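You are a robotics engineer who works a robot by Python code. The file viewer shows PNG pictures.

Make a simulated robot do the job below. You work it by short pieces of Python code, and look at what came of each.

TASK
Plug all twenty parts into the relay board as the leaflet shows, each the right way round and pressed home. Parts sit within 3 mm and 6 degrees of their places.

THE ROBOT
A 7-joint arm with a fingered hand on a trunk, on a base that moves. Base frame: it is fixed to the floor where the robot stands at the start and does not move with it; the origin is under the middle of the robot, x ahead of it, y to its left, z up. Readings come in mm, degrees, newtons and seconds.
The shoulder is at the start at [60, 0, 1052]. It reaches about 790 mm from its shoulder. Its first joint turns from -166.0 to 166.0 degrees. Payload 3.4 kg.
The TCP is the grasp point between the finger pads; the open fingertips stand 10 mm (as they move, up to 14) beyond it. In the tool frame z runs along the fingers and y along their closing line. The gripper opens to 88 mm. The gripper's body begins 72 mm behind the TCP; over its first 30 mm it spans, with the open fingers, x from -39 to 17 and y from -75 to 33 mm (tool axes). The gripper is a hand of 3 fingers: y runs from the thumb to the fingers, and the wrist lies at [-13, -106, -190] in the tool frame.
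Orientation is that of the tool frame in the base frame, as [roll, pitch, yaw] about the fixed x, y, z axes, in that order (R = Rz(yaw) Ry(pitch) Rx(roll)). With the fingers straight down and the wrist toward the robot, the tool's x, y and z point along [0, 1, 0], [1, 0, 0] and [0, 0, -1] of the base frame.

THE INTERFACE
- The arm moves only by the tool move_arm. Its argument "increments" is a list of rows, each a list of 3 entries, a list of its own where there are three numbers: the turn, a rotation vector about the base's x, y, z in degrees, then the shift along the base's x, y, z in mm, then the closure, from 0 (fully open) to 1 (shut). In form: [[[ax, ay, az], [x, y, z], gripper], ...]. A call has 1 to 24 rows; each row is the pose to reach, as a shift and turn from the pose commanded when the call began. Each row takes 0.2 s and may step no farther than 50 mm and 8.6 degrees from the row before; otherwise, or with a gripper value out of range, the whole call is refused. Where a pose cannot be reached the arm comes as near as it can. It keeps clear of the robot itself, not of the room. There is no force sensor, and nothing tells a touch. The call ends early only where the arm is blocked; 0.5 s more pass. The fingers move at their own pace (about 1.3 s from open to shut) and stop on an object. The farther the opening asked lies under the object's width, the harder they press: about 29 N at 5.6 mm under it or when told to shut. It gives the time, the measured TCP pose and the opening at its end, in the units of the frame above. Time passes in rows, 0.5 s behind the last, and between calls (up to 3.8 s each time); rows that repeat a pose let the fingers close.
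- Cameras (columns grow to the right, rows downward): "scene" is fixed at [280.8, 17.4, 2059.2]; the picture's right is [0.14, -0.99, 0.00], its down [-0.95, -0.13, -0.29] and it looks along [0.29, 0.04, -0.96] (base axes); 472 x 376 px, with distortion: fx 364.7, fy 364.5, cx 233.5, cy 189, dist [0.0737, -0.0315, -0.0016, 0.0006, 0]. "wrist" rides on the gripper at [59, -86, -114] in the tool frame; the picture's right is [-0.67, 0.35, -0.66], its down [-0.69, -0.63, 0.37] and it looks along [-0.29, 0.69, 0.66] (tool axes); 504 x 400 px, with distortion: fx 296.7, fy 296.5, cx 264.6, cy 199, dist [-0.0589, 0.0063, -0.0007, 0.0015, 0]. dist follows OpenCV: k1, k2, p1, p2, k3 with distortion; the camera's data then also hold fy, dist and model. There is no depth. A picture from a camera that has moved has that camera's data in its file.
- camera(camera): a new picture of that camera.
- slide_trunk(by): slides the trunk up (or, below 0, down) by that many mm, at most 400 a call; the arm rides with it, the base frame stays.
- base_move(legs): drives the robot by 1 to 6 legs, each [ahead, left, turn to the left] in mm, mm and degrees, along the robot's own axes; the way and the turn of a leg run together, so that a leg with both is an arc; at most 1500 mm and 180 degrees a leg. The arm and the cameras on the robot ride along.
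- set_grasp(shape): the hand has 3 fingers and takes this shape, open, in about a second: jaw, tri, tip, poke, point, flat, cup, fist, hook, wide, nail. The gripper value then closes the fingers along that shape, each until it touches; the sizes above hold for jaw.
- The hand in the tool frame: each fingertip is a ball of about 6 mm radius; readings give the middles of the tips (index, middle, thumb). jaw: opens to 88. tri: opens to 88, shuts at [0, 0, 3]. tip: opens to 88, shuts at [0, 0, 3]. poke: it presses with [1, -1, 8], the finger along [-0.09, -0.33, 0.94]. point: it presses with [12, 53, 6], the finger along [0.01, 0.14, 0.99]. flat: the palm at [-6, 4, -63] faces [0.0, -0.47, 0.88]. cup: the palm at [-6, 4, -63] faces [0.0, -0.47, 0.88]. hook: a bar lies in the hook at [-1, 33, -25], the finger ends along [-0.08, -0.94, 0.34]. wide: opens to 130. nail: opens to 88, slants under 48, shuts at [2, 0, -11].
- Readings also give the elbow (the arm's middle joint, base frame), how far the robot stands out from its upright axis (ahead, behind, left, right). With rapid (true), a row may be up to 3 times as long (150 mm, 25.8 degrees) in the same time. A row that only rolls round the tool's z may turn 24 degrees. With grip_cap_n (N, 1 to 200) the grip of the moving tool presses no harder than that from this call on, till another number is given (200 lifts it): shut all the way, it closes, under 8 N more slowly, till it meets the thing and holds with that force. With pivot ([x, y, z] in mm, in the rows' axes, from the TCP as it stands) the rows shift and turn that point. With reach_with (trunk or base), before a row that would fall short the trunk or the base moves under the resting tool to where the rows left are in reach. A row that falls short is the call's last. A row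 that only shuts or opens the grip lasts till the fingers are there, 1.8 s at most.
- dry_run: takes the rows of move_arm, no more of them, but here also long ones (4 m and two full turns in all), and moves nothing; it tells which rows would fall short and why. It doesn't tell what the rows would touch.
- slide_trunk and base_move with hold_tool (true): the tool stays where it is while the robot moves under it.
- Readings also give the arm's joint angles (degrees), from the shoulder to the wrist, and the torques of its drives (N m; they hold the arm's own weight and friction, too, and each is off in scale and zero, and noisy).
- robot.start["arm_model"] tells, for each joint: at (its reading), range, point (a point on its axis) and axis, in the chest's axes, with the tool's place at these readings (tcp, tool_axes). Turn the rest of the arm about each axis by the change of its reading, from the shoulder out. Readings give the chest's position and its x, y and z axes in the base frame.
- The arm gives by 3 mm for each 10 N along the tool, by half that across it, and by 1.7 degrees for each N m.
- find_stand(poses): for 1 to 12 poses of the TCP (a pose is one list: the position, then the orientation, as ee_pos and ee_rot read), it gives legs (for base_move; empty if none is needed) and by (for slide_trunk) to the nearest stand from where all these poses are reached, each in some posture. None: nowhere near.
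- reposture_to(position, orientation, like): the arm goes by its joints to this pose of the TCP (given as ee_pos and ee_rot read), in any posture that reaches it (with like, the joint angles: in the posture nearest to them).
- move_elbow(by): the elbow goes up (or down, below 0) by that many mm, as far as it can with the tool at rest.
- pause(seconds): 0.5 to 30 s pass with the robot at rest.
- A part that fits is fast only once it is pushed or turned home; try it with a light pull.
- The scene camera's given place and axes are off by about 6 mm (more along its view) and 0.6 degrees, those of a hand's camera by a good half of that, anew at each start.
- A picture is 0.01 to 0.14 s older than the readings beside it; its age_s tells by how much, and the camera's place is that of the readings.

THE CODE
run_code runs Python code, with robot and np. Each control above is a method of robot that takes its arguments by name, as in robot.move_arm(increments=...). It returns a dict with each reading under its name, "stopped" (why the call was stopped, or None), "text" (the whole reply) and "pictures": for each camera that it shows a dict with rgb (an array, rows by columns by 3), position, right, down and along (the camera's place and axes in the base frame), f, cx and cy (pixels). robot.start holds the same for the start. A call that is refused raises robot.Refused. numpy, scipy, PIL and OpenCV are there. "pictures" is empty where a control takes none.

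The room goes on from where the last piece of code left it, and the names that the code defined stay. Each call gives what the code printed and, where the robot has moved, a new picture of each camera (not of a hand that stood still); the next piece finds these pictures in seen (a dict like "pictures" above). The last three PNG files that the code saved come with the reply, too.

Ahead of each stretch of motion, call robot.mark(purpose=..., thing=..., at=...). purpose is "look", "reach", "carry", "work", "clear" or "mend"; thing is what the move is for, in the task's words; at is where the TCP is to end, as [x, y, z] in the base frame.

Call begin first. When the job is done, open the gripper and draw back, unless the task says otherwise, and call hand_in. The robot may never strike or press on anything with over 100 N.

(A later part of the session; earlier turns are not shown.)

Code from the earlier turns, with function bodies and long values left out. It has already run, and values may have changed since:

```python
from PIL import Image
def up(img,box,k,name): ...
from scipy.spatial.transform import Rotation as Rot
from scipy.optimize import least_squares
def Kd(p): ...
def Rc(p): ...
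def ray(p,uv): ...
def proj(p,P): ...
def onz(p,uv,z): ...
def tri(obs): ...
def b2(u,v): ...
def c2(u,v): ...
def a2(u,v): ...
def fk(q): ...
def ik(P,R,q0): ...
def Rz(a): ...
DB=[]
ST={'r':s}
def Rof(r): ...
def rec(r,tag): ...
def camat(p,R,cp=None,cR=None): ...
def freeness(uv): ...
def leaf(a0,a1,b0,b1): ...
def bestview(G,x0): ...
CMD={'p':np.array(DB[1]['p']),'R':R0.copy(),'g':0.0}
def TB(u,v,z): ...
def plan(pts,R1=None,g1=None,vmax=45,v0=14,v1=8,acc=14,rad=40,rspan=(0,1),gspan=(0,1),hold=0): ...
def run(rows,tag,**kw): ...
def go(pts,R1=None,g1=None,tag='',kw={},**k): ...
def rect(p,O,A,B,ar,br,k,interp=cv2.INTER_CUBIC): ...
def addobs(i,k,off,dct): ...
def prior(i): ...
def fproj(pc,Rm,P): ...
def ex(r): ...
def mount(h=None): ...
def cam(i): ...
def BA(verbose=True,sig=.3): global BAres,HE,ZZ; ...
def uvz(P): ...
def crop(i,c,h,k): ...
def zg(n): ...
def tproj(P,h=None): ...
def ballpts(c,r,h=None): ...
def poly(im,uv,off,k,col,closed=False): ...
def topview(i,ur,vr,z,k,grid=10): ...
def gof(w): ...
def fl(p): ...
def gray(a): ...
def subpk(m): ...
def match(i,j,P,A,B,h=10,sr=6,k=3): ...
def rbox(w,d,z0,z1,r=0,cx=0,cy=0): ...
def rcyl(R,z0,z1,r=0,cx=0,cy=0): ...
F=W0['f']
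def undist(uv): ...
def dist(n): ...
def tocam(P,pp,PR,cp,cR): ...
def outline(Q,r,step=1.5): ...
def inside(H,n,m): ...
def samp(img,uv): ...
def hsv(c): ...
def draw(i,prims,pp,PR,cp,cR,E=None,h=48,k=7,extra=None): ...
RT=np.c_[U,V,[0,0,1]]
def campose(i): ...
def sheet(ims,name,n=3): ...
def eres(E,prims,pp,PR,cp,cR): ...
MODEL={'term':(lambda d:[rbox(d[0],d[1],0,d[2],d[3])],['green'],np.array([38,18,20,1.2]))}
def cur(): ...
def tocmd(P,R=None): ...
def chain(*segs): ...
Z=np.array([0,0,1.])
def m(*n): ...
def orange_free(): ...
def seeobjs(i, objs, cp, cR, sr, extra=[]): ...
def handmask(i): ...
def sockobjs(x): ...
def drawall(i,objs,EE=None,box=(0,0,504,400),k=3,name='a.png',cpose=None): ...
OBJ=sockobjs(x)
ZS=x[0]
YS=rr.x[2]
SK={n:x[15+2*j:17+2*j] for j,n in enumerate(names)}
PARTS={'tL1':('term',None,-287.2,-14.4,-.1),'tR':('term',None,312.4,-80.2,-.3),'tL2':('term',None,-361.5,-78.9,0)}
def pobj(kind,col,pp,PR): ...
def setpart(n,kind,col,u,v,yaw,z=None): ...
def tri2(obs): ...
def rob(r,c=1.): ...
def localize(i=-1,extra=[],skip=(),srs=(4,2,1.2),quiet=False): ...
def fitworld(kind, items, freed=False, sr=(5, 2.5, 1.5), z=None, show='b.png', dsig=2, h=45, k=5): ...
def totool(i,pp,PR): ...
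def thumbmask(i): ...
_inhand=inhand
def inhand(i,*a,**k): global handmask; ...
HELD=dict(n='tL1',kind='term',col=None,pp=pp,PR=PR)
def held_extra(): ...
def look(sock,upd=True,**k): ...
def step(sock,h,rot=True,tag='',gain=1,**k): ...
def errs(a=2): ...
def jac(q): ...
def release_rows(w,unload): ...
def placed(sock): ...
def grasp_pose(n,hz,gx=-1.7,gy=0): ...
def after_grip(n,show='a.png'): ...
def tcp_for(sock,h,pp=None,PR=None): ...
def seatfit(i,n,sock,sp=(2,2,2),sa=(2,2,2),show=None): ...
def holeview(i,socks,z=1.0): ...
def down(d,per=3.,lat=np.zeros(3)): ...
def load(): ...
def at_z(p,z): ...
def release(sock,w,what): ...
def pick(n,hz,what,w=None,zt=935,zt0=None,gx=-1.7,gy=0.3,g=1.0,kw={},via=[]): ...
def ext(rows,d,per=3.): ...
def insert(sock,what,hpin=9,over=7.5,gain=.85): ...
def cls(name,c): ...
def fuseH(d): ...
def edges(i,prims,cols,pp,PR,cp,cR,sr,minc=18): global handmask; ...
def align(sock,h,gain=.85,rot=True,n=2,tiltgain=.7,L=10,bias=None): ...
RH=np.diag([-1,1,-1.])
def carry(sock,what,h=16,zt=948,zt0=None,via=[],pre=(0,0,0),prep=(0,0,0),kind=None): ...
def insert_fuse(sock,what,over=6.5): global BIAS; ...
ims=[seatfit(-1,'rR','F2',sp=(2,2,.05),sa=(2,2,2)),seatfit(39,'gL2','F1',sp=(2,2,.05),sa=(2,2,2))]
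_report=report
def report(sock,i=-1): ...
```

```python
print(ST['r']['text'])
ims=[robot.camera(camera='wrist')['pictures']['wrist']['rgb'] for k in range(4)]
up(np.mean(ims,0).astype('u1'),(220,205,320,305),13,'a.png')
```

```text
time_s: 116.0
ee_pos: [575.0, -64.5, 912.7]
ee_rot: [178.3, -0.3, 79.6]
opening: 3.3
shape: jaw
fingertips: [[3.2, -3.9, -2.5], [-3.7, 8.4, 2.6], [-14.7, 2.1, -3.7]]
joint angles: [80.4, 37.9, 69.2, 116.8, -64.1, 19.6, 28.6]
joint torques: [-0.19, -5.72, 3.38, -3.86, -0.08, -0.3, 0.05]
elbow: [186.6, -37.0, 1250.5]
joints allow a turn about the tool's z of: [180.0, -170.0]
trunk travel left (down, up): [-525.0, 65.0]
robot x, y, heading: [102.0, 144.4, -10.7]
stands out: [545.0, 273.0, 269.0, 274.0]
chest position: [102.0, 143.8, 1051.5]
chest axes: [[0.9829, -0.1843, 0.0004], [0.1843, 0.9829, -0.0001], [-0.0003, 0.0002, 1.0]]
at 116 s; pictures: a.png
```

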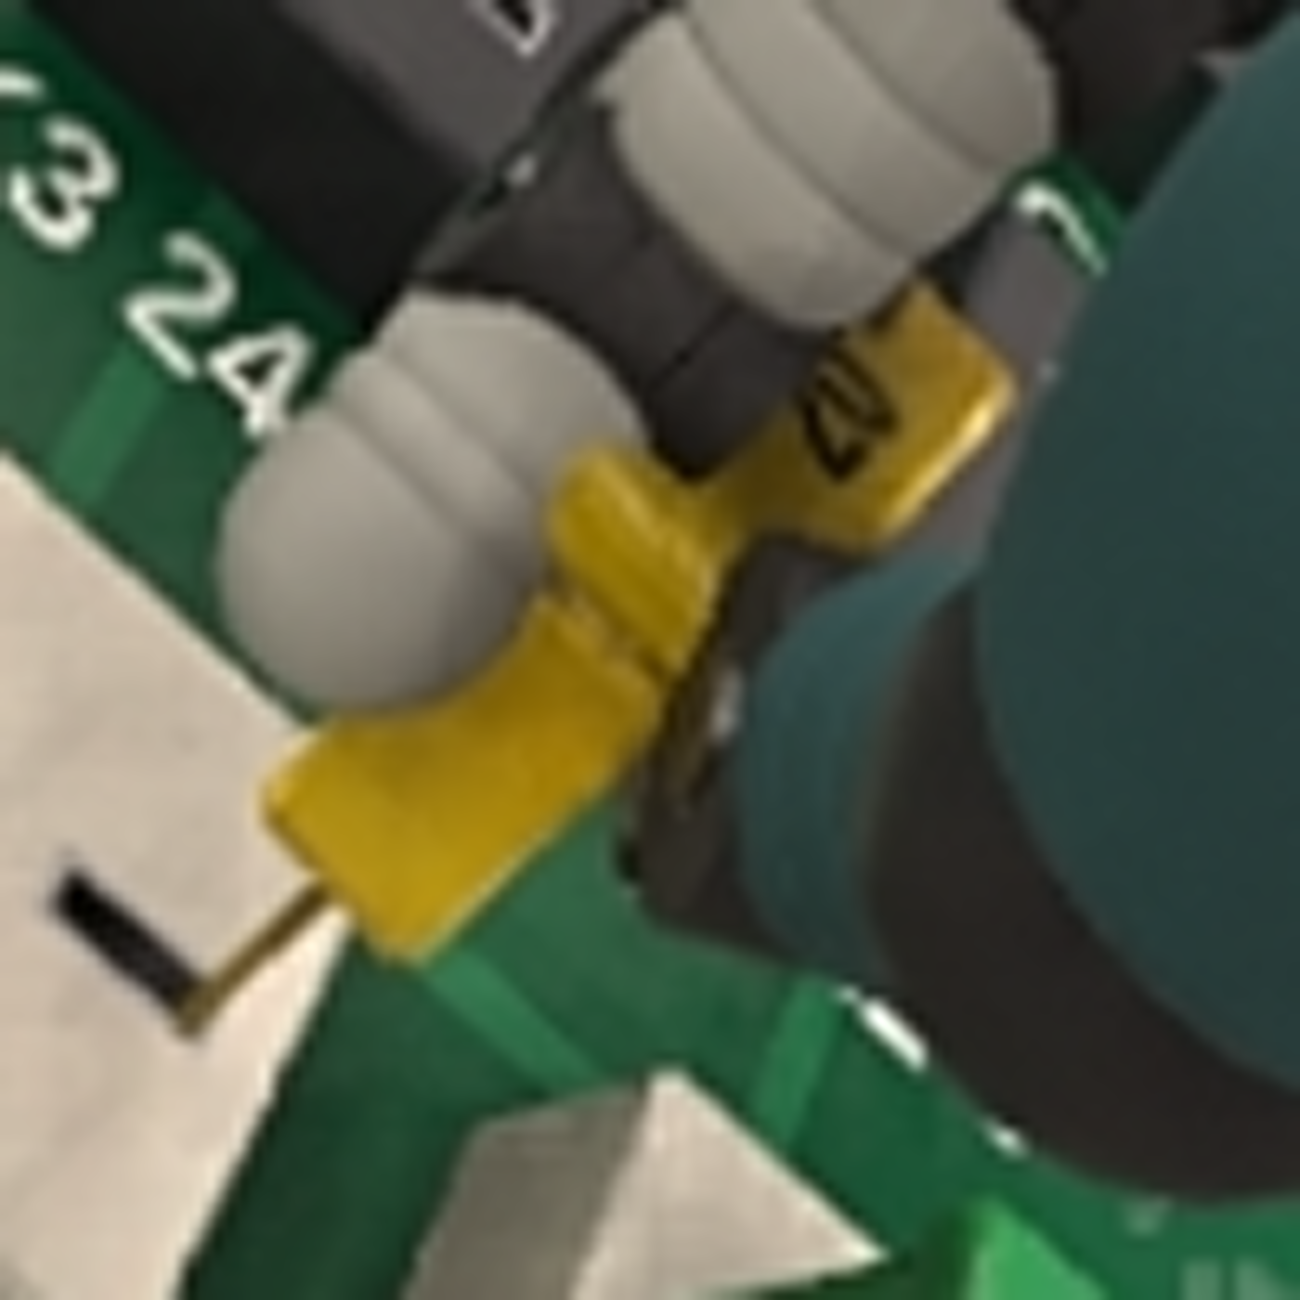

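```python
pts=np.array([(-14.1,3.7,0),(-14.1,-3.7,0),(-11.9,0,-11.3),(14.9,4.9,23.1),(14.9,-4.9,23.1),(-14.9,4.9,23.1),(-14.9,4.9,19.4),(-14.9,-4.9,19.4),(0,0,23.6)])
uv=(np.array([(255,800),(400,970),(183,1032),(920,275),(1022,378),(600,440),(540,520),(675,672),(845,415)])+.5)/13-.5+[220,205]
cp,cR=mount();tp=DB[51]['tips']
def f(x):
    PR=ex(x[3:])@RH;t=(tp-x[:3])@PR
    return np.r_[((fproj(cp,cR,pts@PR.T+x[:3])-uv)/.6).ravel(),((t[0,1]+t[1,1])/2+t[2,1])/2/1.0]
rr=least_squares(f,[-7,2,14,0,0,-60]);print(rr.x,rr.fun,np.sqrt(np.diag(np.linalg.inv(rr.jac.T@rr.jac))))
pp=rr.x[:3];PR=ex(rr.x[3:])@RH;print('tips in part frame',(tp-pp)@PR,'part z in tool',PR[:,2],'x',PR[:,0])
pp2,PR2,im=_inhand(51,'fuseH','yellow',pp,PR,sp=(.7,.7,.7),sa=(1,1,1),srs=(1.5,1.2),piv=pp+PR@[0,0,12])
Image.fromarray(np.hstack([draw(51,pobj('fuseH','yellow',0,0)[0],pp,PR,cp,cR,h=55,k=7),im])).save('a.png')
Rn=RT@Rz(YS)@PR.T;print('needed tool rot',Rot.from_matrix(Rn).as_euler('xyz',degrees=True),RT.T@Rot.from_matrix(Rn@cur()[1].T).as_rotvec(degrees=True))
```

```text
[-13.17   3.94  14.38  24.     1.96 -64.55] [ 1.23  1.81 -1.63 -1.55  1.61 -1.42 -3.98 -3.36  2.76  4.81 -1.64 -0.57 -1.62 -2.92  3.74  3.11 -0.46  0.26 -0.61] [0.5  0.67 0.8  0.58 0.61 0.55]
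tips in part frame [[-17.94   6.39  15.86]
 [ -3.05   6.32  14.11]
 [ -5.19  -7.58  15.76]] part z in tool [ 0.18  0.34 -0.92] x [-0.44  0.87  0.24]
inhand 51 d [-0.02 -0.22  0.08 -0.26  0.67  0.42] sd [0.36 0.37 0.55 0.93 0.79 0.75] base at [-13.03   3.76  14.5 ] n 34 med 0.32
needed tool rot [159.64 -10.5   15.71] [ 22.48  -1.19 -64.88]
at 116 s; pictures: a.png
```

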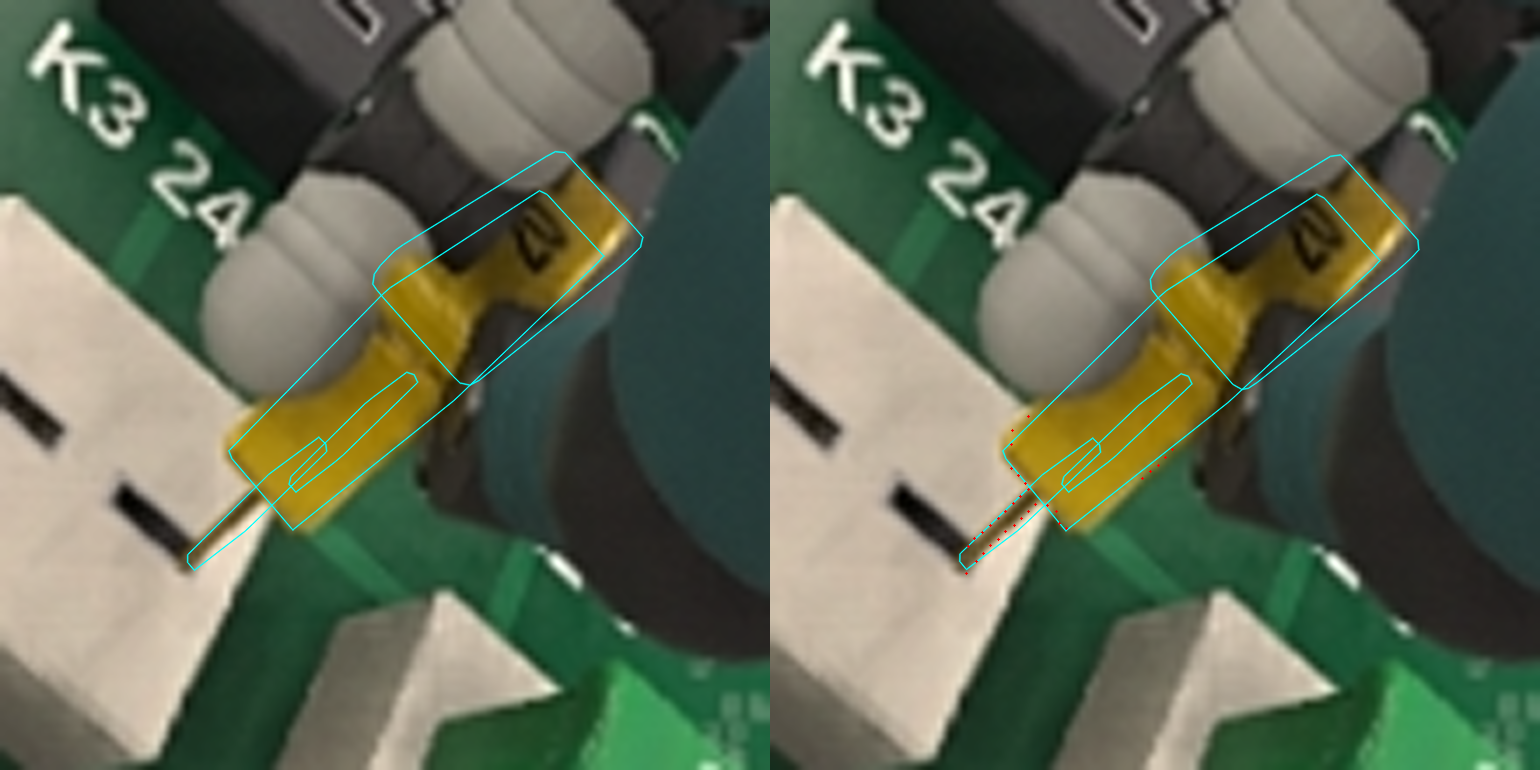

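```python
_cls2=cls
def cls(name,c):
    if name=='red':
        h,s_,v=hsv(c).T;return ((h>350)|(h<12))&(s_>.45)
    return _cls2(name,c)
sv={n:(PARTS[n],OBJ.get(n)) for n in ('yL','gL2','gL1','yR','rR')}
MODEL['fuse2']=(lambda d:[rbox(d[0],d[1],-d[8],d[4]-d[5]+1.5,d[7]),rbox(d[2],d[3],d[4]-d[5],d[4],d[6])],['col','col'],np.array([29,8.6,31,10.4,23.6,4.3,1.2,1.2,0.]))
fitworld('fuse2',[('yL','yellow',-361.9,-14.4,0,[5,6,26]),('gL2','green',-286.9,-79.2,0,[5,6,7,8,15]),('gL1','green',-436.8,-79.3,0,[15]),('yR','yellow',387.3,-80.6,0,[21,38])],True,show='b.png',sr=(2.5,1.5,1.2),dsig=.7,h=48,k=4)
for n,(a,b) in sv.items():
    PARTS[n]=a
    if b is None: OBJ.pop(n)
    else: OBJ[n]=b
```

```text
fuse2 dims [28.18  7.75 30.74 10.49 23.18  5.09  1.42  0.25  0.09] z 859.89 yL/5:123/0.17 yL/6:155/0.17 yL/26:114/0.13 gL2/5:98/0.16 gL2/6:89/0.17 gL2/7:48/0.22 gL2/8:33/0.13 gL2/15:105/0.22 gL1/15:158/0.13 yR/21:112/0.15 yR/38:153/0.14
   yL [-361.93  -14.29   -0.24]
   gL2 [-287.09  -79.1    -0.36]
   gL1 [-436.77  -79.06   -0.04]
   yR [387.35 -80.57  -0.48]
at 116 s; pictures: b.png
```

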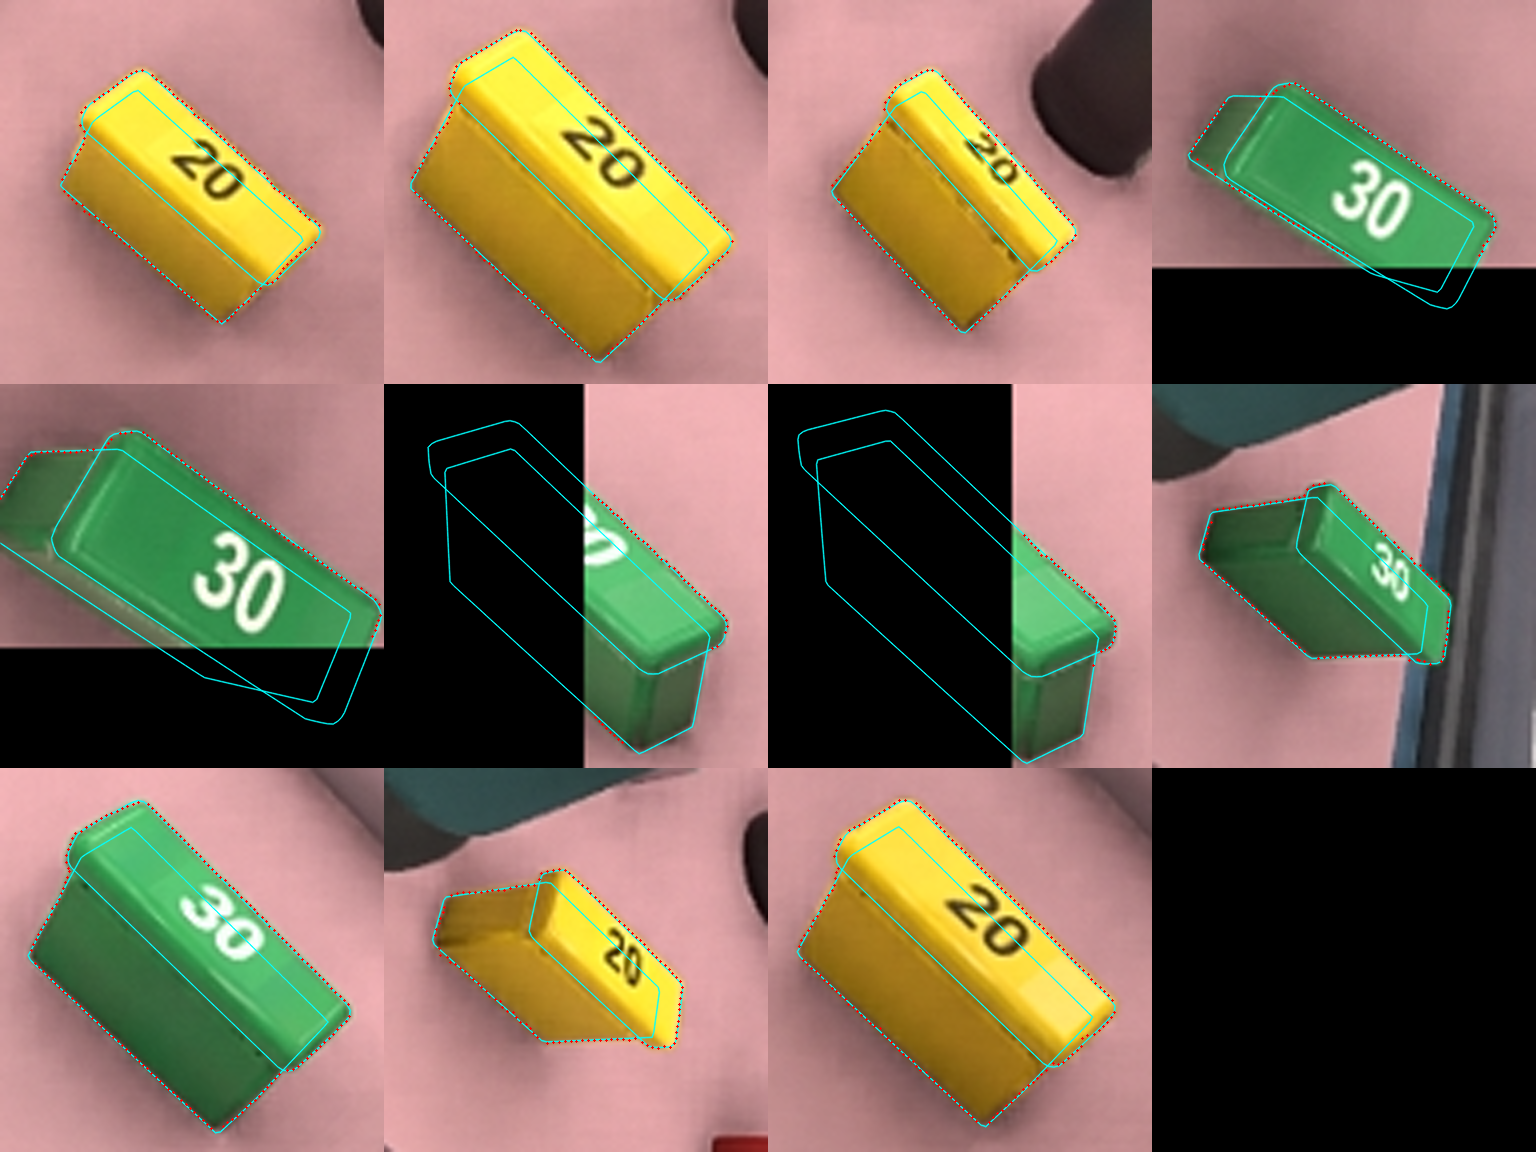

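```python
def q13(a): return (np.array(a,float)+.5)/13-.5+[220,205]
PP=[((-14.3,4.3,.3),(255,800),.6),((-14.3,-4.3,.3),(400,970),.6),((-11.9,0,-11.3),(183,1032),.6),((14.9,-4.9,22.8),(1020,380),.8),((0,0,23.6),(840,408),1.2)]
LL=[((-15.0,-5,18.4),(-15.0,5,18.4),[(560,592),(660,668)],1.),((-14.8,-5,22.8),(-14.8,5,22.8),[(595,462),(705,565)],1.),((14.9,-5,22.9),(14.9,5,22.9),[(925,282),(1005,362)],.5),((-14,-4.3,0),(-14,-4.3,18),[(430,950),(600,785)],.5),((-15,-5.1,22),(15,-5.1,22),[(890,530),(1005,410)],.5),((-11.9,0,-11),(-11.9,0,0),[(200,1010),(320,895)],.4)]
def lres(A,B,pts,pp,PR):
    a,b=undist(fproj(cp,cR,np.array([A,B])@PR.T+pp));n=np.array([b[1]-a[1],a[0]-b[0]]);n/=np.linalg.norm(n);return (undist(q13(pts))-a)@n*F
def f(x):
    PR=ex(x[3:])@RH;pp=x[:3];t=(tp-pp)@PR
    return np.concatenate([(fproj(cp,cR,PR@np.array(P)+pp)-q13(q))/s_ for P,q,s_ in PP]+[lres(A,B,q,pp,PR)/s_ for A,B,q,s_ in LL]+[[(t[1,1]+t[2,1])/2/1.0,((cp-pp)@PR)[1]/3]])
rr=least_squares(f,rr.x);print(rr.x,rr.fun,np.sqrt(np.diag(np.linalg.inv(rr.jac.T@rr.jac))))
pp=rr.x[:3];PR=ex(rr.x[3:])@RH;print('tips in part frame',(tp-pp)@PR,'part z in tool',PR[:,2],'x',PR[:,0])
MODEL['fuseE']=(lambda d:[rbox(29,8.7,0,19.5,1),rbox(30.8,10.4,18.2,23.3,1.3),rbox(7.9,1.2,-11.3,0,0,cx=-8),rbox(7.9,1.2,-11.3,0,0,cx=8)],['col','col','brass','brass'],np.zeros(1))
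Image.fromarray(draw(51,pobj('fuseE','yellow',0,0)[0],pp,PR,cp,cR,h=50,k=11,extra=tp)).save('a.png')
Rn=RT@Rz(YS)@PR.T;print('needed tool rot',Rot.from_matrix(Rn).as_euler('xyz',degrees=True),RT.T@Rot.from_matrix(Rn@cur()[1].T).as_rotvec(degrees=True))
p,R=cur();print('now: tips of blades',[uvz(p+R@(pp+PR@[a,0,-11.3])) for a in(-12,12)])
```

```text
[-11.15   2.53  12.44  23.52   3.14 -68.49] [-0.72  0.95  0.16  0.42  0.38 -0.96  0.2   0.42 -0.26 -0.5   1.09 -0.53  0.51 -0.2   0.12 -0.18 -0.43  0.28  0.15 -0.21  0.14  0.08 -1.05 -0.28] [0.48 0.68 0.77 0.58 0.65 0.57]
tips in part frame [[-14.92   6.93  14.13]
 [ -0.07   5.8   12.38]
 [ -3.18  -7.9   14.17]] part z in tool [ 0.17  0.34 -0.93] x [-0.37  0.89  0.26]
needed tool rot [159.92  -9.96  11.64] [ 22.02  -2.31 -68.82]
now: tips of blades [array([118.32, -16.29, 892.41]), array([127.17,   5.31, 886.84])]
at 116 s; pictures: a.png
```

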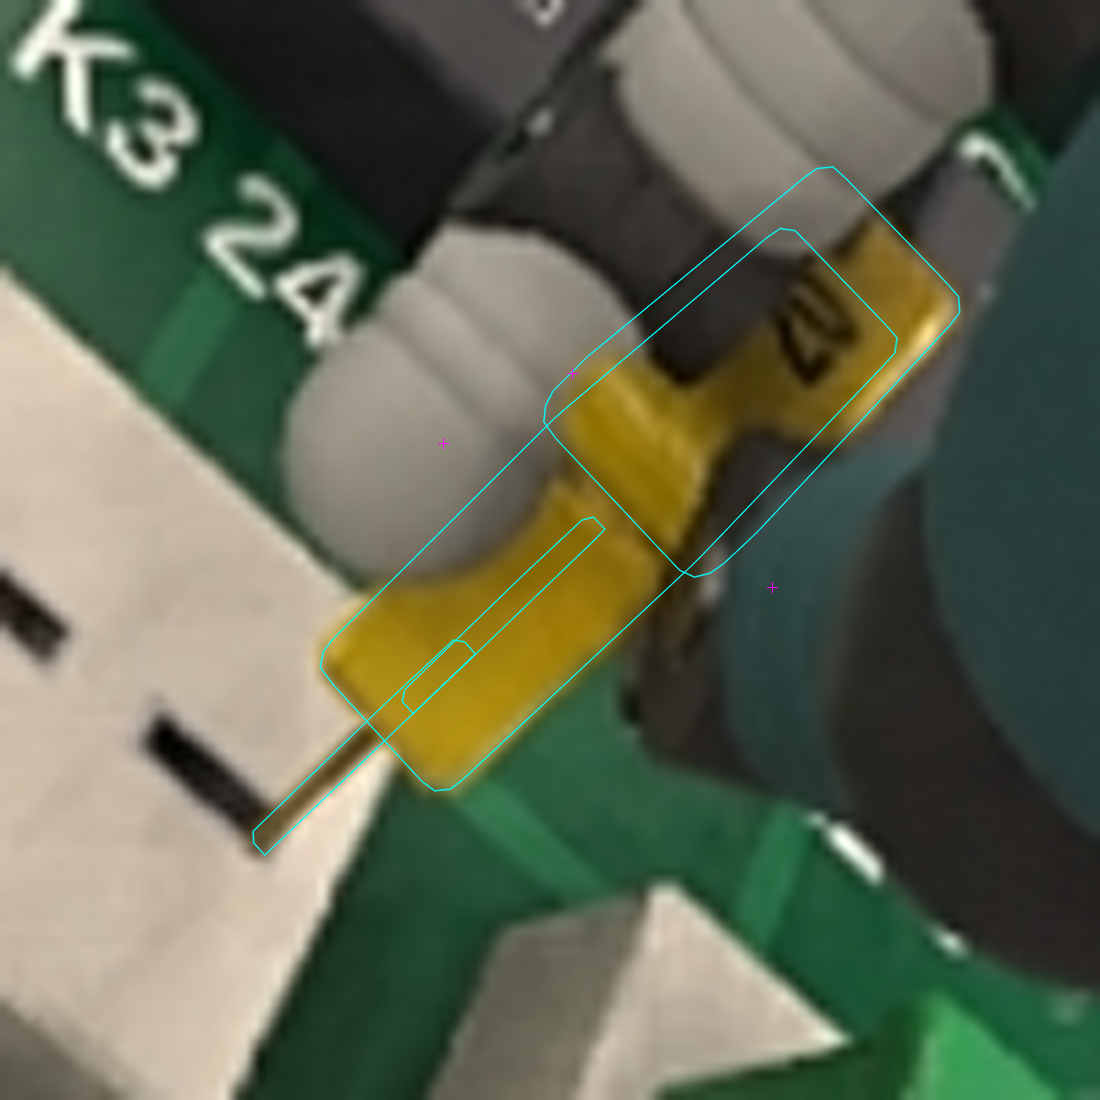

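```python
HELD.update(kind='fuseE',pp=pp,PR=PR);BIAS=np.zeros(3)
P,Rn=tcp_for('F4',0)
for q in [(-39,-75,-72),(17,-75,-72),(-39,33,-72),(17,33,-72),(-13,-106,-190),(55,-86,-109),(-13,-30,-34),(0,35,-38),*tp]: print(np.round(q),uvz(P+Rn@np.array(q)))
def pivot_rows(sock,h,n,lift=0):
    p,Rm=cur();arm=Rm@HELD['pp'];e=TB(*(SK[sock]+BIAS[:2]),ZS+h)-(p+arm)
    rv=Rot.from_matrix(RT@Rz(YS)@(Rm@HELD['PR']).T).as_rotvec(degrees=True);out=[]
    for k in range(n):
        f=(k+1)/n;f=.5*f+.5*(3*f*f-2*f**3);out.append([list(map(float,rv*f)),list(map(float,e*f+Z*lift*np.sin(np.pi*f)-(ex(rv*f)@arm-arm))),CMD['g']])
    return out
rows=pivot_rows('F4',17,12,3);print(robot.dry_run(increments=rows)['text'])
B=Rz(-10.7);o=np.array([102.3,143.8,1051.5]);q=np.array(DB[-1]['q'])
for a,b,g in rows[::2]+rows[-1:]:
    q,e=ik(B.T@(CMD['p']+b-o),B.T@ex(a)@CMD['R'],q);print(q.round(),round(e,1))
```

```text
[-39 -75 -72] [ 32.38 -79.9  926.25]
[ 17 -75 -72] [ 11.41 -28.88 935.93]
[-39  33 -72] [128.64 -47.28 962.76]
[ 17  33 -72] [107.68   3.74 972.45]
[ -13 -106 -190] [ -35.17  -98.7  1029.42]
[  55  -86 -109] [-22.08  -7.97 973.01]
[-13 -30 -34] [ 72.47 -31.95 910.81]
[  0  35 -38] [124.52  -1.6  938.73]
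[ 3. -4. -2.] [ 97.73  -0.47 893.29]
[-4.  8.  3.] [112.58  -1.61 891.54]
[-15.   2.  -4.] [109.47 -15.3  893.33]
every row is in reach
fingertips at the last pose, as now bent (base frame): [[580.0, -53.0, 909.0], [576.0, -67.0, 907.0], [564.0, -62.0, 909.0]]
[ 78.  32.  65. 119. -66.  15.  37.] 0.0
[ 78.  32.  68. 124. -99.  21.  79.] 0.0
[  76.   33.   70.  127. -113.   35.  105.] 0.0
[  68.   35.   68.  128. -115.   51.  121.] 0.0
[  59.   38.   65.  125. -112.   66.  133.] 0.0
[  51.   42.   62.  122. -109.   76.  141.] 0.0
[  49.   43.   61.  120. -108.   79.  143.] 0.0
at 116 s; pictures: scene, wrist
```

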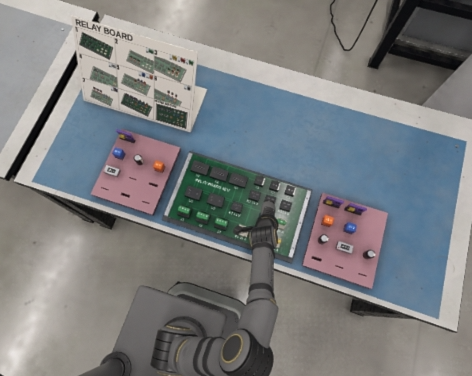

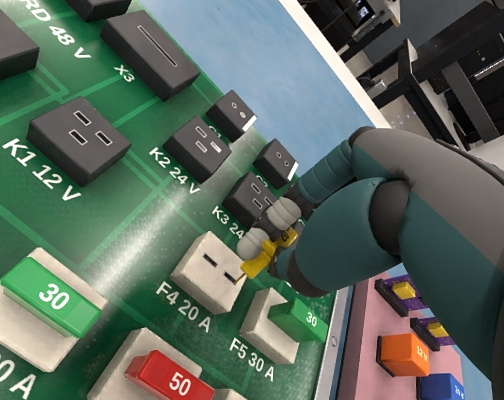

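```python
robot.mark(purpose='mend',thing='yellow fuse turned in the grip: square it over F4',at=fl(tcp_for('F4',17)[0]))
r=run(rows,'F4 turn');print(r['fingertips'])
localize(-1,held_extra());report('F4')
Image.fromarray(draw(len(DB)-1,pobj('fuseE','yellow',0,0)[0],HELD['pp'],HELD['PR'],cp,cR,h=55,k=11)).save('a.png')
```

```text
52 F4 turn t 119.1 pos [577.7, -56.7, 907.5] rot [159.8, -10.0, 12.0] open 0.6 q [37.1, 32.8, 46.3, 119.8, -100.6, 68.6, 146.0] stopped None
   rows 12 meas-cmd [-0.43  0.32 -0.97] cam-cmd [-1.67  0.07 -2.7 ] rot [-0.07 -0.01  0.05] tq [-0.02, -7.2, 2.04, -3.66, -0.34, 0.5, 0.0]
[[4.2, -12.0, -5.8], [-6.5, 11.9, 4.8], [-16.1, 4.4, -3.8]]
loc 52 d [-0.97  0.81  0.61  0.14  0.21 -0.11] uvz [102.71  -4.9  907.24] rot [ 23.3   -3.19 -68.07] C1:62/0.14 C2:94/0.20 C3:68/0.17 F1:19/0.33 F2:50/0.37 F4:113/0.18 K1:106/0.24 K2:143/0.23 K3:93/0.12 K4:72/0.16 oR:42/0.16 bR:23/0.37 rR:30/0.24
  part-socket F4 [-0.31 -3.39 15.51] tip [-0.32 -3.43] tilt/yaw [-0.2   0.04  0.31]
   h if centred 15.19
at 119 s; pictures: scene, wrist, a.png
```

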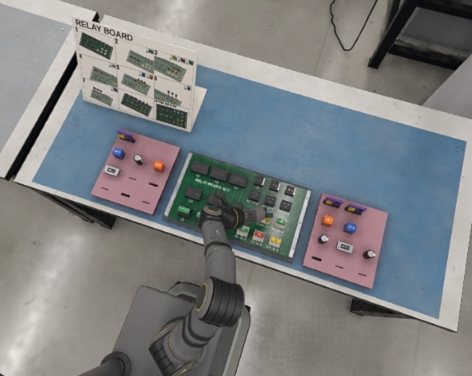

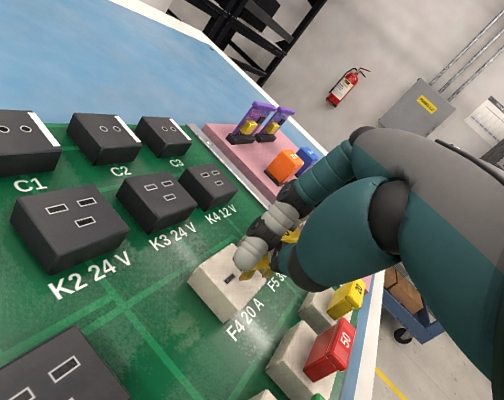

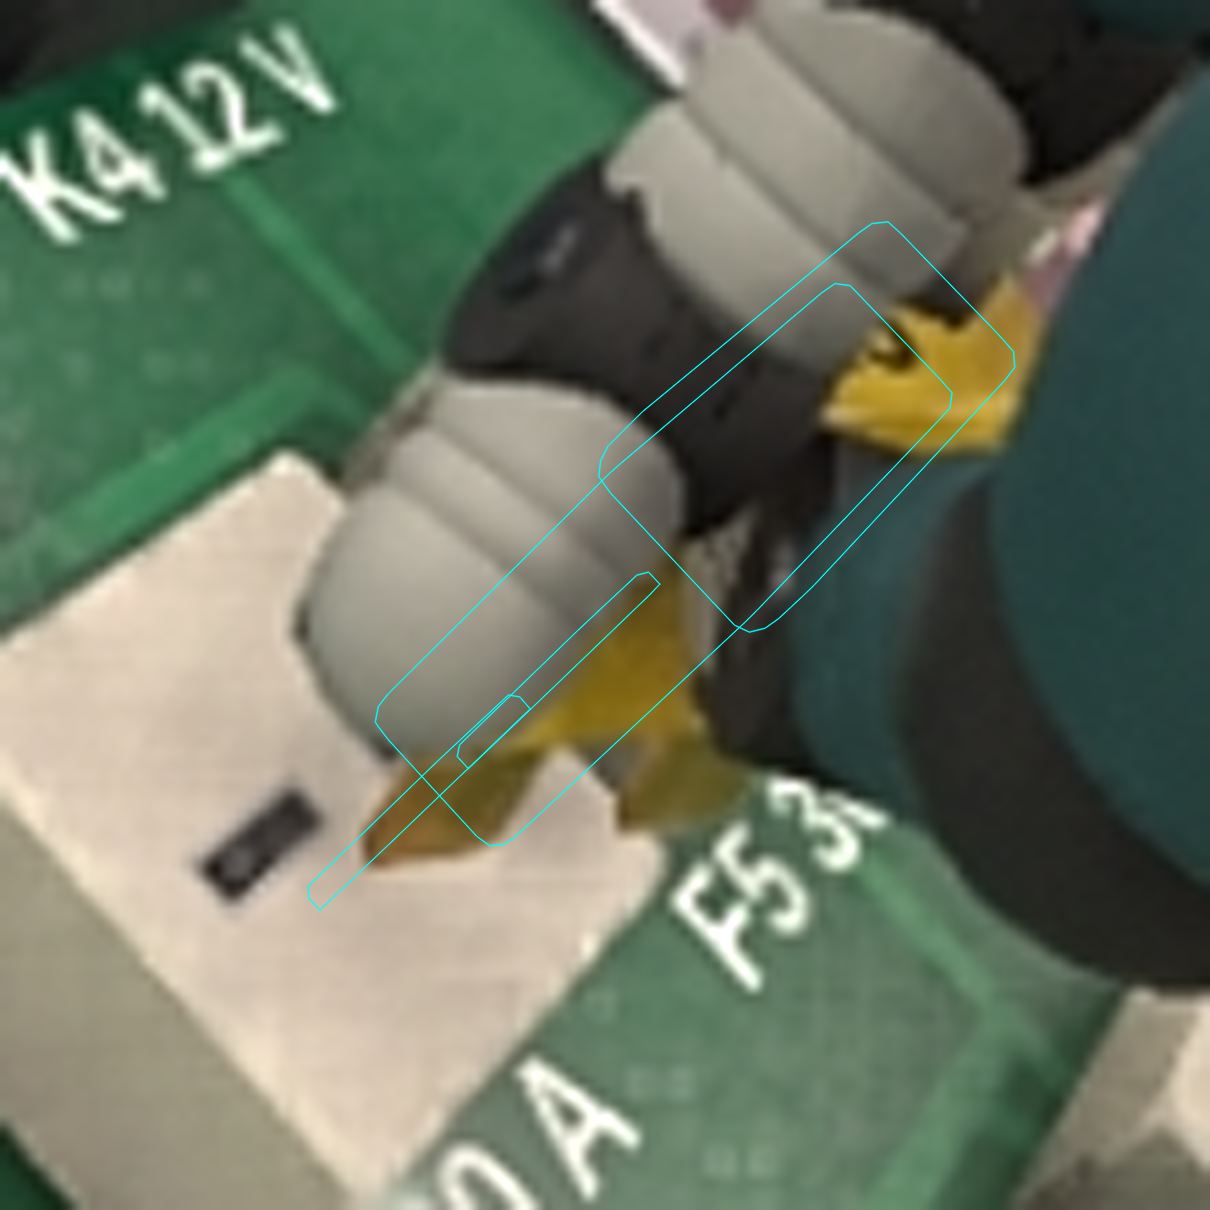

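```python
ims=[robot.camera(camera='wrist')['pictures']['wrist']['rgb'] for k in range(5)]
avg=np.mean(ims,0).astype('u1')
g=(255*(avg/255.)**.7).astype('u1')
up(g,(220,205,320,305),13,'a.png')
ims=[robot.camera(camera='scene')['pictures']['scene']['rgb'] for k in range(5)]
up(np.mean(ims,0).astype('u1'),(240,195,300,250),16,'b.png')
print(tproj(DB[-1]['tips']),(tproj(DB[-1]['tips'])-[220,205]+.5)*13)
```

```text
[[247.04 256.64]
 [265.68 240.26]
 [284.03 258.18]] [[357.97 677.87]
 [600.28 464.9 ]
 [838.93 697.88]]
at 119 s; pictures: a.png, b.png
```

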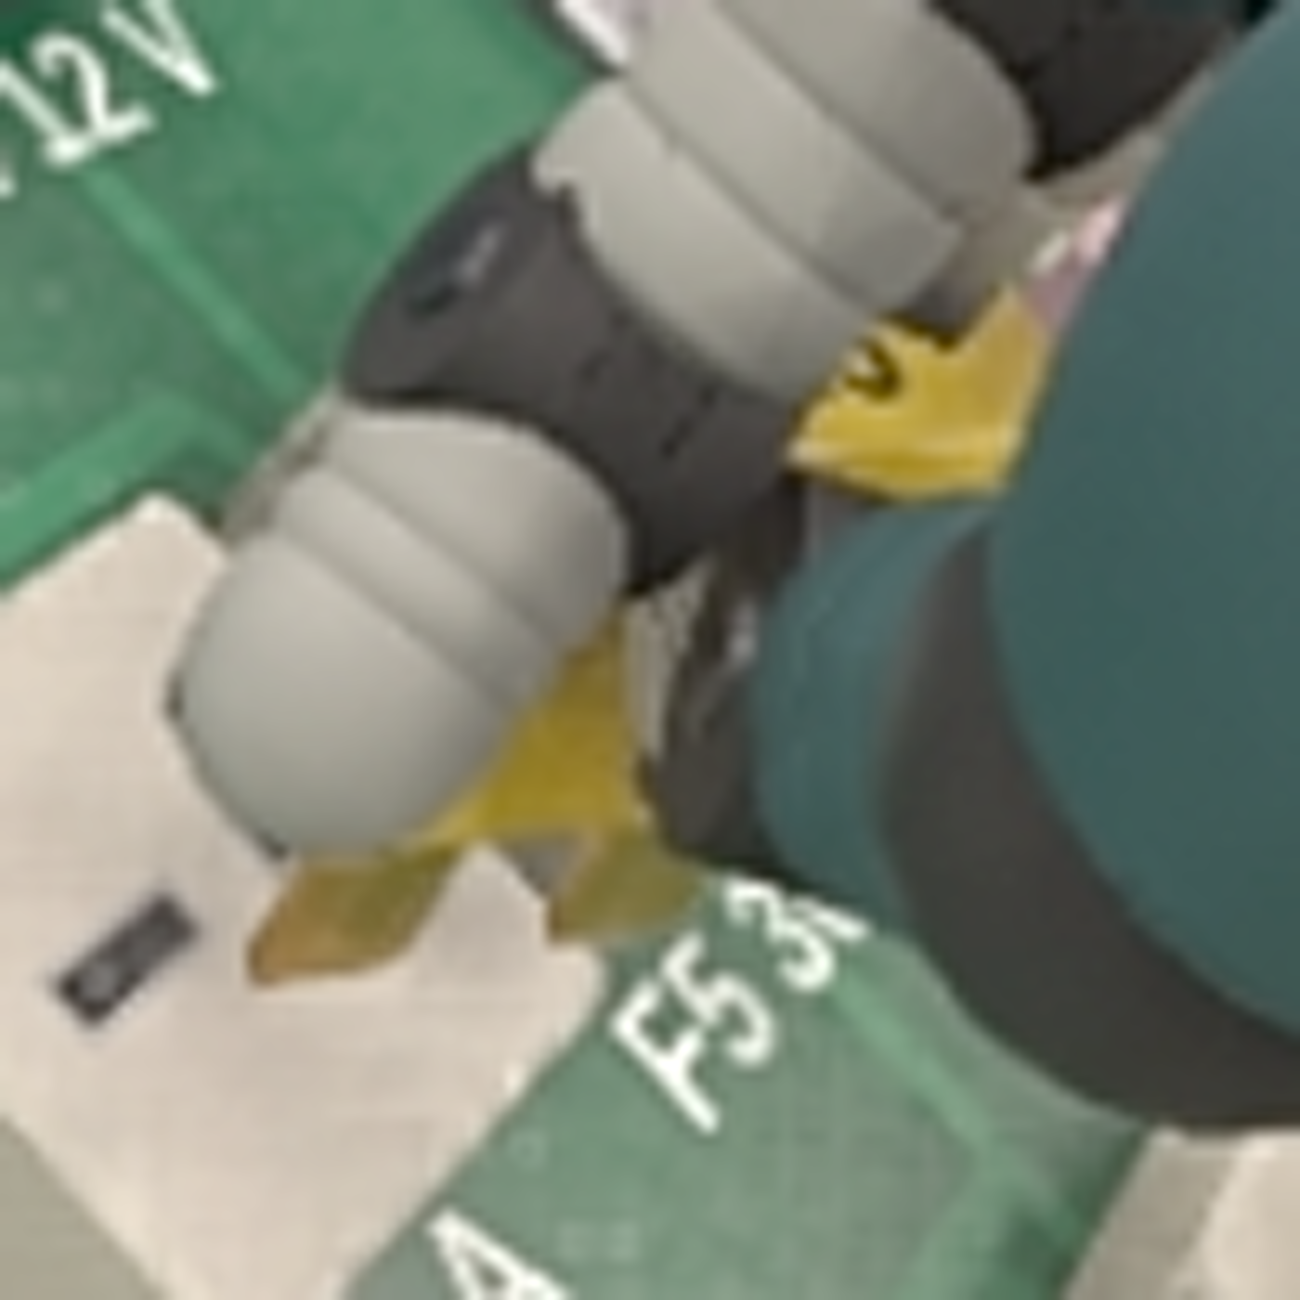

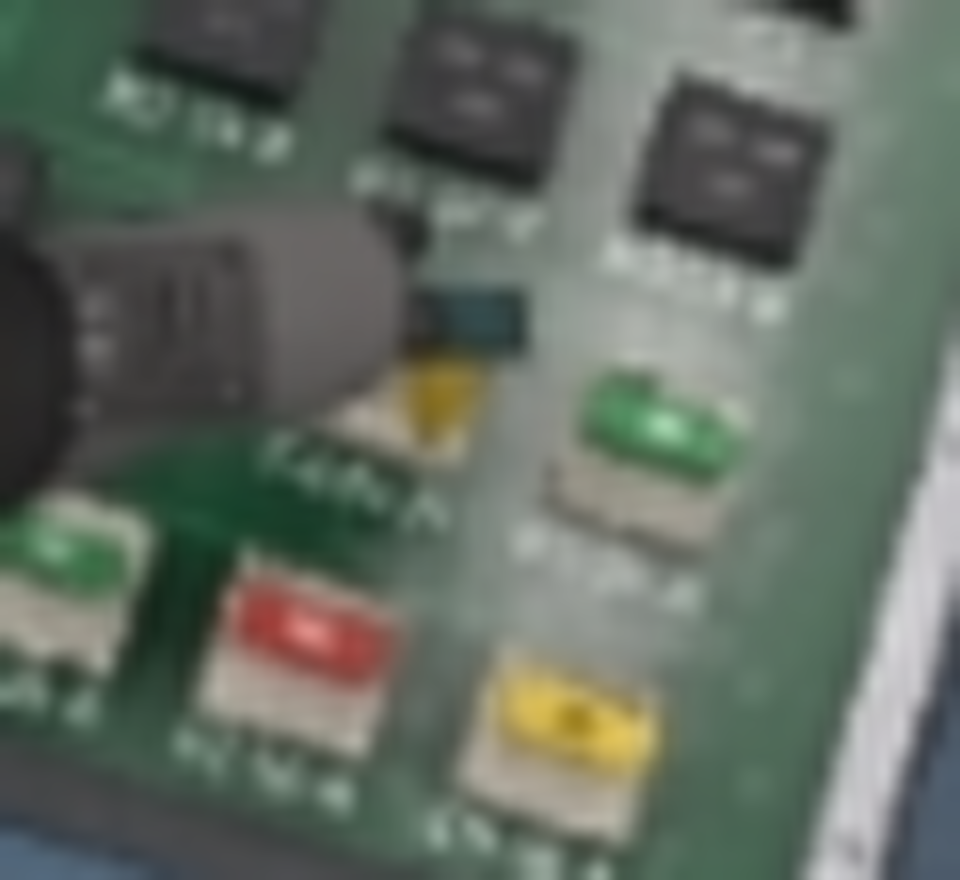

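```python
tp=DB[52]['tips']
PP=[((-11.9,0,-11.3),(248,985),.6),((-4.1,0,-11.3),(400,962),.7),((4.1,0,-11.3),(550,940),.6),((11.9,0,-11.3),(683,915),1.),((2.6,0,23.6),(865,355),2.5)]
LL=[((-4.1,0,-11),(-4.1,0,0),[(420,922),(455,857)],.5),((-11.9,0,-11),(-11.9,0,0),[(255,945),(295,872)],.7),((4.1,0,-11),(4.1,0,0),[(560,900),(595,842)],.7),((-14,-4,.3),(14,-4,.3),[(450,842),(620,826)],.5),((-15,-4.8,22.8),(15,-4.8,22.8),[(800,452),(1000,436)],.8),((-15,-5.1,18.6),(15,-5.1,18.6),[(900,498),(1000,490)],1.2)]
def f(x):
    PR=ex(x[3:])@RH;pp=x[:3];t=(tp-pp)@PR
    return np.concatenate([(fproj(cp,cR,PR@np.array(P)+pp)-q13(q))/s_ for P,q,s_ in PP]+[lres(A,B,q,pp,PR)/s_ for A,B,q,s_ in LL]+[[(t[1,1]+t[2,1]+1.5)/2/.8]])
for x0 in ([-11,3,12,23,3,-40],[-11,3,12,30,-30,-40],[-11,3,12,0,0,0]):
    rr=least_squares(f,x0);print(rr.x,rr.cost)
print(rr.fun,np.sqrt(np.diag(np.linalg.inv(rr.jac.T@rr.jac))))
pp=rr.x[:3];PR=ex(rr.x[3:])@RH;print('tips in part frame',(tp-pp)@PR,'part z in tool',PR[:,2],'x',PR[:,0])
Image.fromarray(draw(52,pobj('fuseE','yellow',0,0)[0],pp,PR,cp,cR,h=50,k=11,extra=tp)).save('a.png')
Rn=RT@Rz(YS)@PR.T;print('needed tool rot',Rot.from_matrix(Rn).as_euler('xyz',degrees=True),RT.T@Rot.from_matrix(Rn@cur()[1].T).as_rotvec(degrees=True))
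p,R=cur();print('now: tips of blades',[uvz(p+R@(pp+PR@[a,0,-11.3])) for a in(-12,12)],'base',uvz(p+R@pp),'axes',RT.T@R@PR)
```

```text
[-14.9    4.29  10.89  28.68 -16.67 -40.27] 5.3092323520571965
[-14.9    4.29  10.89  28.68 -16.67 -40.27] 5.309232352057024
[-14.9    4.29  10.89  28.68 -16.67 -40.27] 5.309232352057935
[-0.45 -0.66 -0.35 -0.48 -0.27 -0.58  0.04  0.03 -0.19 -0.58 -0.52 -0.49  0.73  0.51  0.77  0.56  1.21  0.33 -1.34 -0.78  1.1   1.16 -0.35] [0.55 0.68 1.02 0.89 1.48 1.03]
tips in part frame [[-23.51  -9.13  16.51]
 [ -0.44   6.29  11.21]
 [  2.25  -8.36  11.93]] part z in tool [ 0.42  0.34 -0.84] x [-0.73  0.68 -0.09]
needed tool rot [158.12 -24.61  42.71] [12.96  7.76 30.04]
now: tips of blades [array([105.44, -11.14, 882.92]), array([126.02, -22.66, 887.37])] base [114.93 -14.1  896.06] axes [[ 0.86  0.51 -0.07]
 [-0.48  0.84  0.25]
 [ 0.19 -0.18  0.97]]
at 119 s; pictures: a.png
```

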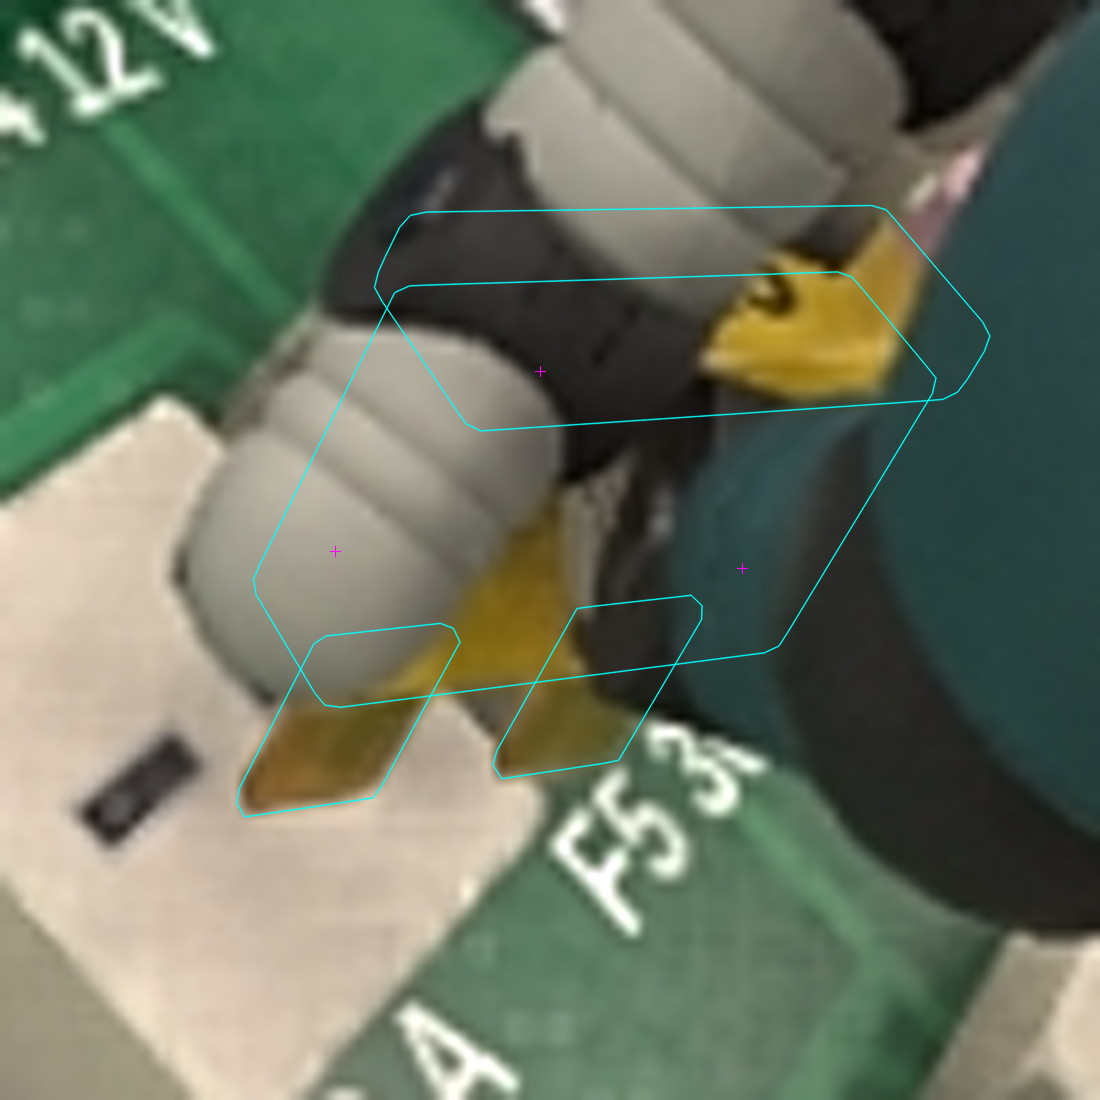

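```python
HELD.update(kind='fuseE',pp=pp,PR=PR)
P,Rn=tcp_for('F4',0)
for q in [(-39,-75,-72),(17,-75,-72),(-13,-106,-190),(-16,-25,-34),(3,-18,-70),*tp]: print(np.round(q),uvz(P+Rn@np.array(q)))
BIAS=np.array([0,-1.,0])
rows=pivot_rows('F4',16,6,3);t=robot.dry_run(increments=rows)['text'];print(t)
assert t.startswith('every row')
r=run(rows,'F4 turn2');print(r['fingertips'])
localize(-1,held_extra());report('F4')
up(DB[-1]['w']['rgb'],(220,205,320,305),13,'b.png')
Image.fromarray(draw(len(DB)-1,pobj('fuseE','yellow',0,0)[0],HELD['pp'],HELD['PR'],cp,cR,h=55,k=8)).save('a.png')
```

```text
[-39 -75 -72] [  83.81 -116.11  912.19]
[ 17 -75 -72] [ 42.93 -85.76 935.51]
[ -13 -106 -190] [  54.22 -184.74 1012.07]
[-16 -25 -34] [ 97.56 -50.89 906.65]
[  3 -18 -70] [ 91.61 -55.09 947.31]
[  4. -12.  -6.] [ 89.14 -16.52 895.68]
[-6. 12.  5.] [112.22  -1.11 890.38]
[-16.   4.  -4.] [114.9  -15.76 891.09]
every row is in reach
fingertips at the last pose, as now bent (base frame): [[568.0, -42.0, 913.0], [579.0, -68.0, 907.0], [565.0, -68.0, 908.0]]
53 F4 turn2 t 120.9 pos [573.7, -53.8, 909.9] rot [157.7, -24.7, 42.6] open 0.2 q [67.4, 27.2, 55.7, 138.2, -155.2, 43.5, 173.0] stopped None
   rows 6 meas-cmd [-1.04 -0.35 -0.42] cam-cmd [-0.37 -1.38 -1.36] rot [-0.24 -0.06 -0.23] tq [-0.32, -5.18, 1.89, -3.37, -0.26, 0.63, -0.03]
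[[4.5, -9.5, -4.9], [-8.1, 16.2, 8.4], [-6.3, 7.1, -2.8]]
loc 53 d [-0.8   0.63  0.31  0.11  0.14 -0.01] uvz [100.96  -8.16 909.74] rot [ 28.95  16.55 -40.36] C1:70/0.18 C2:70/0.16 C3:63/0.13 F1:26/0.27 F2:60/0.14 F3:73/0.17 F4:82/0.16 F5:22/0.12 K1:147/0.17 K2:140/0.33 K3:107/0.12 K4:28/0.12 X3:97/0.36 gL2:13/0.96 yR:23/0.22
  part-socket F4 [ 1.16 -0.27 16.66] tip [ 1.17 -0.24] tilt/yaw [ 0.18 -0.09 -0.25]
   h if centred 17.24
at 121 s; pictures: scene, wrist, b.png, a.png
```

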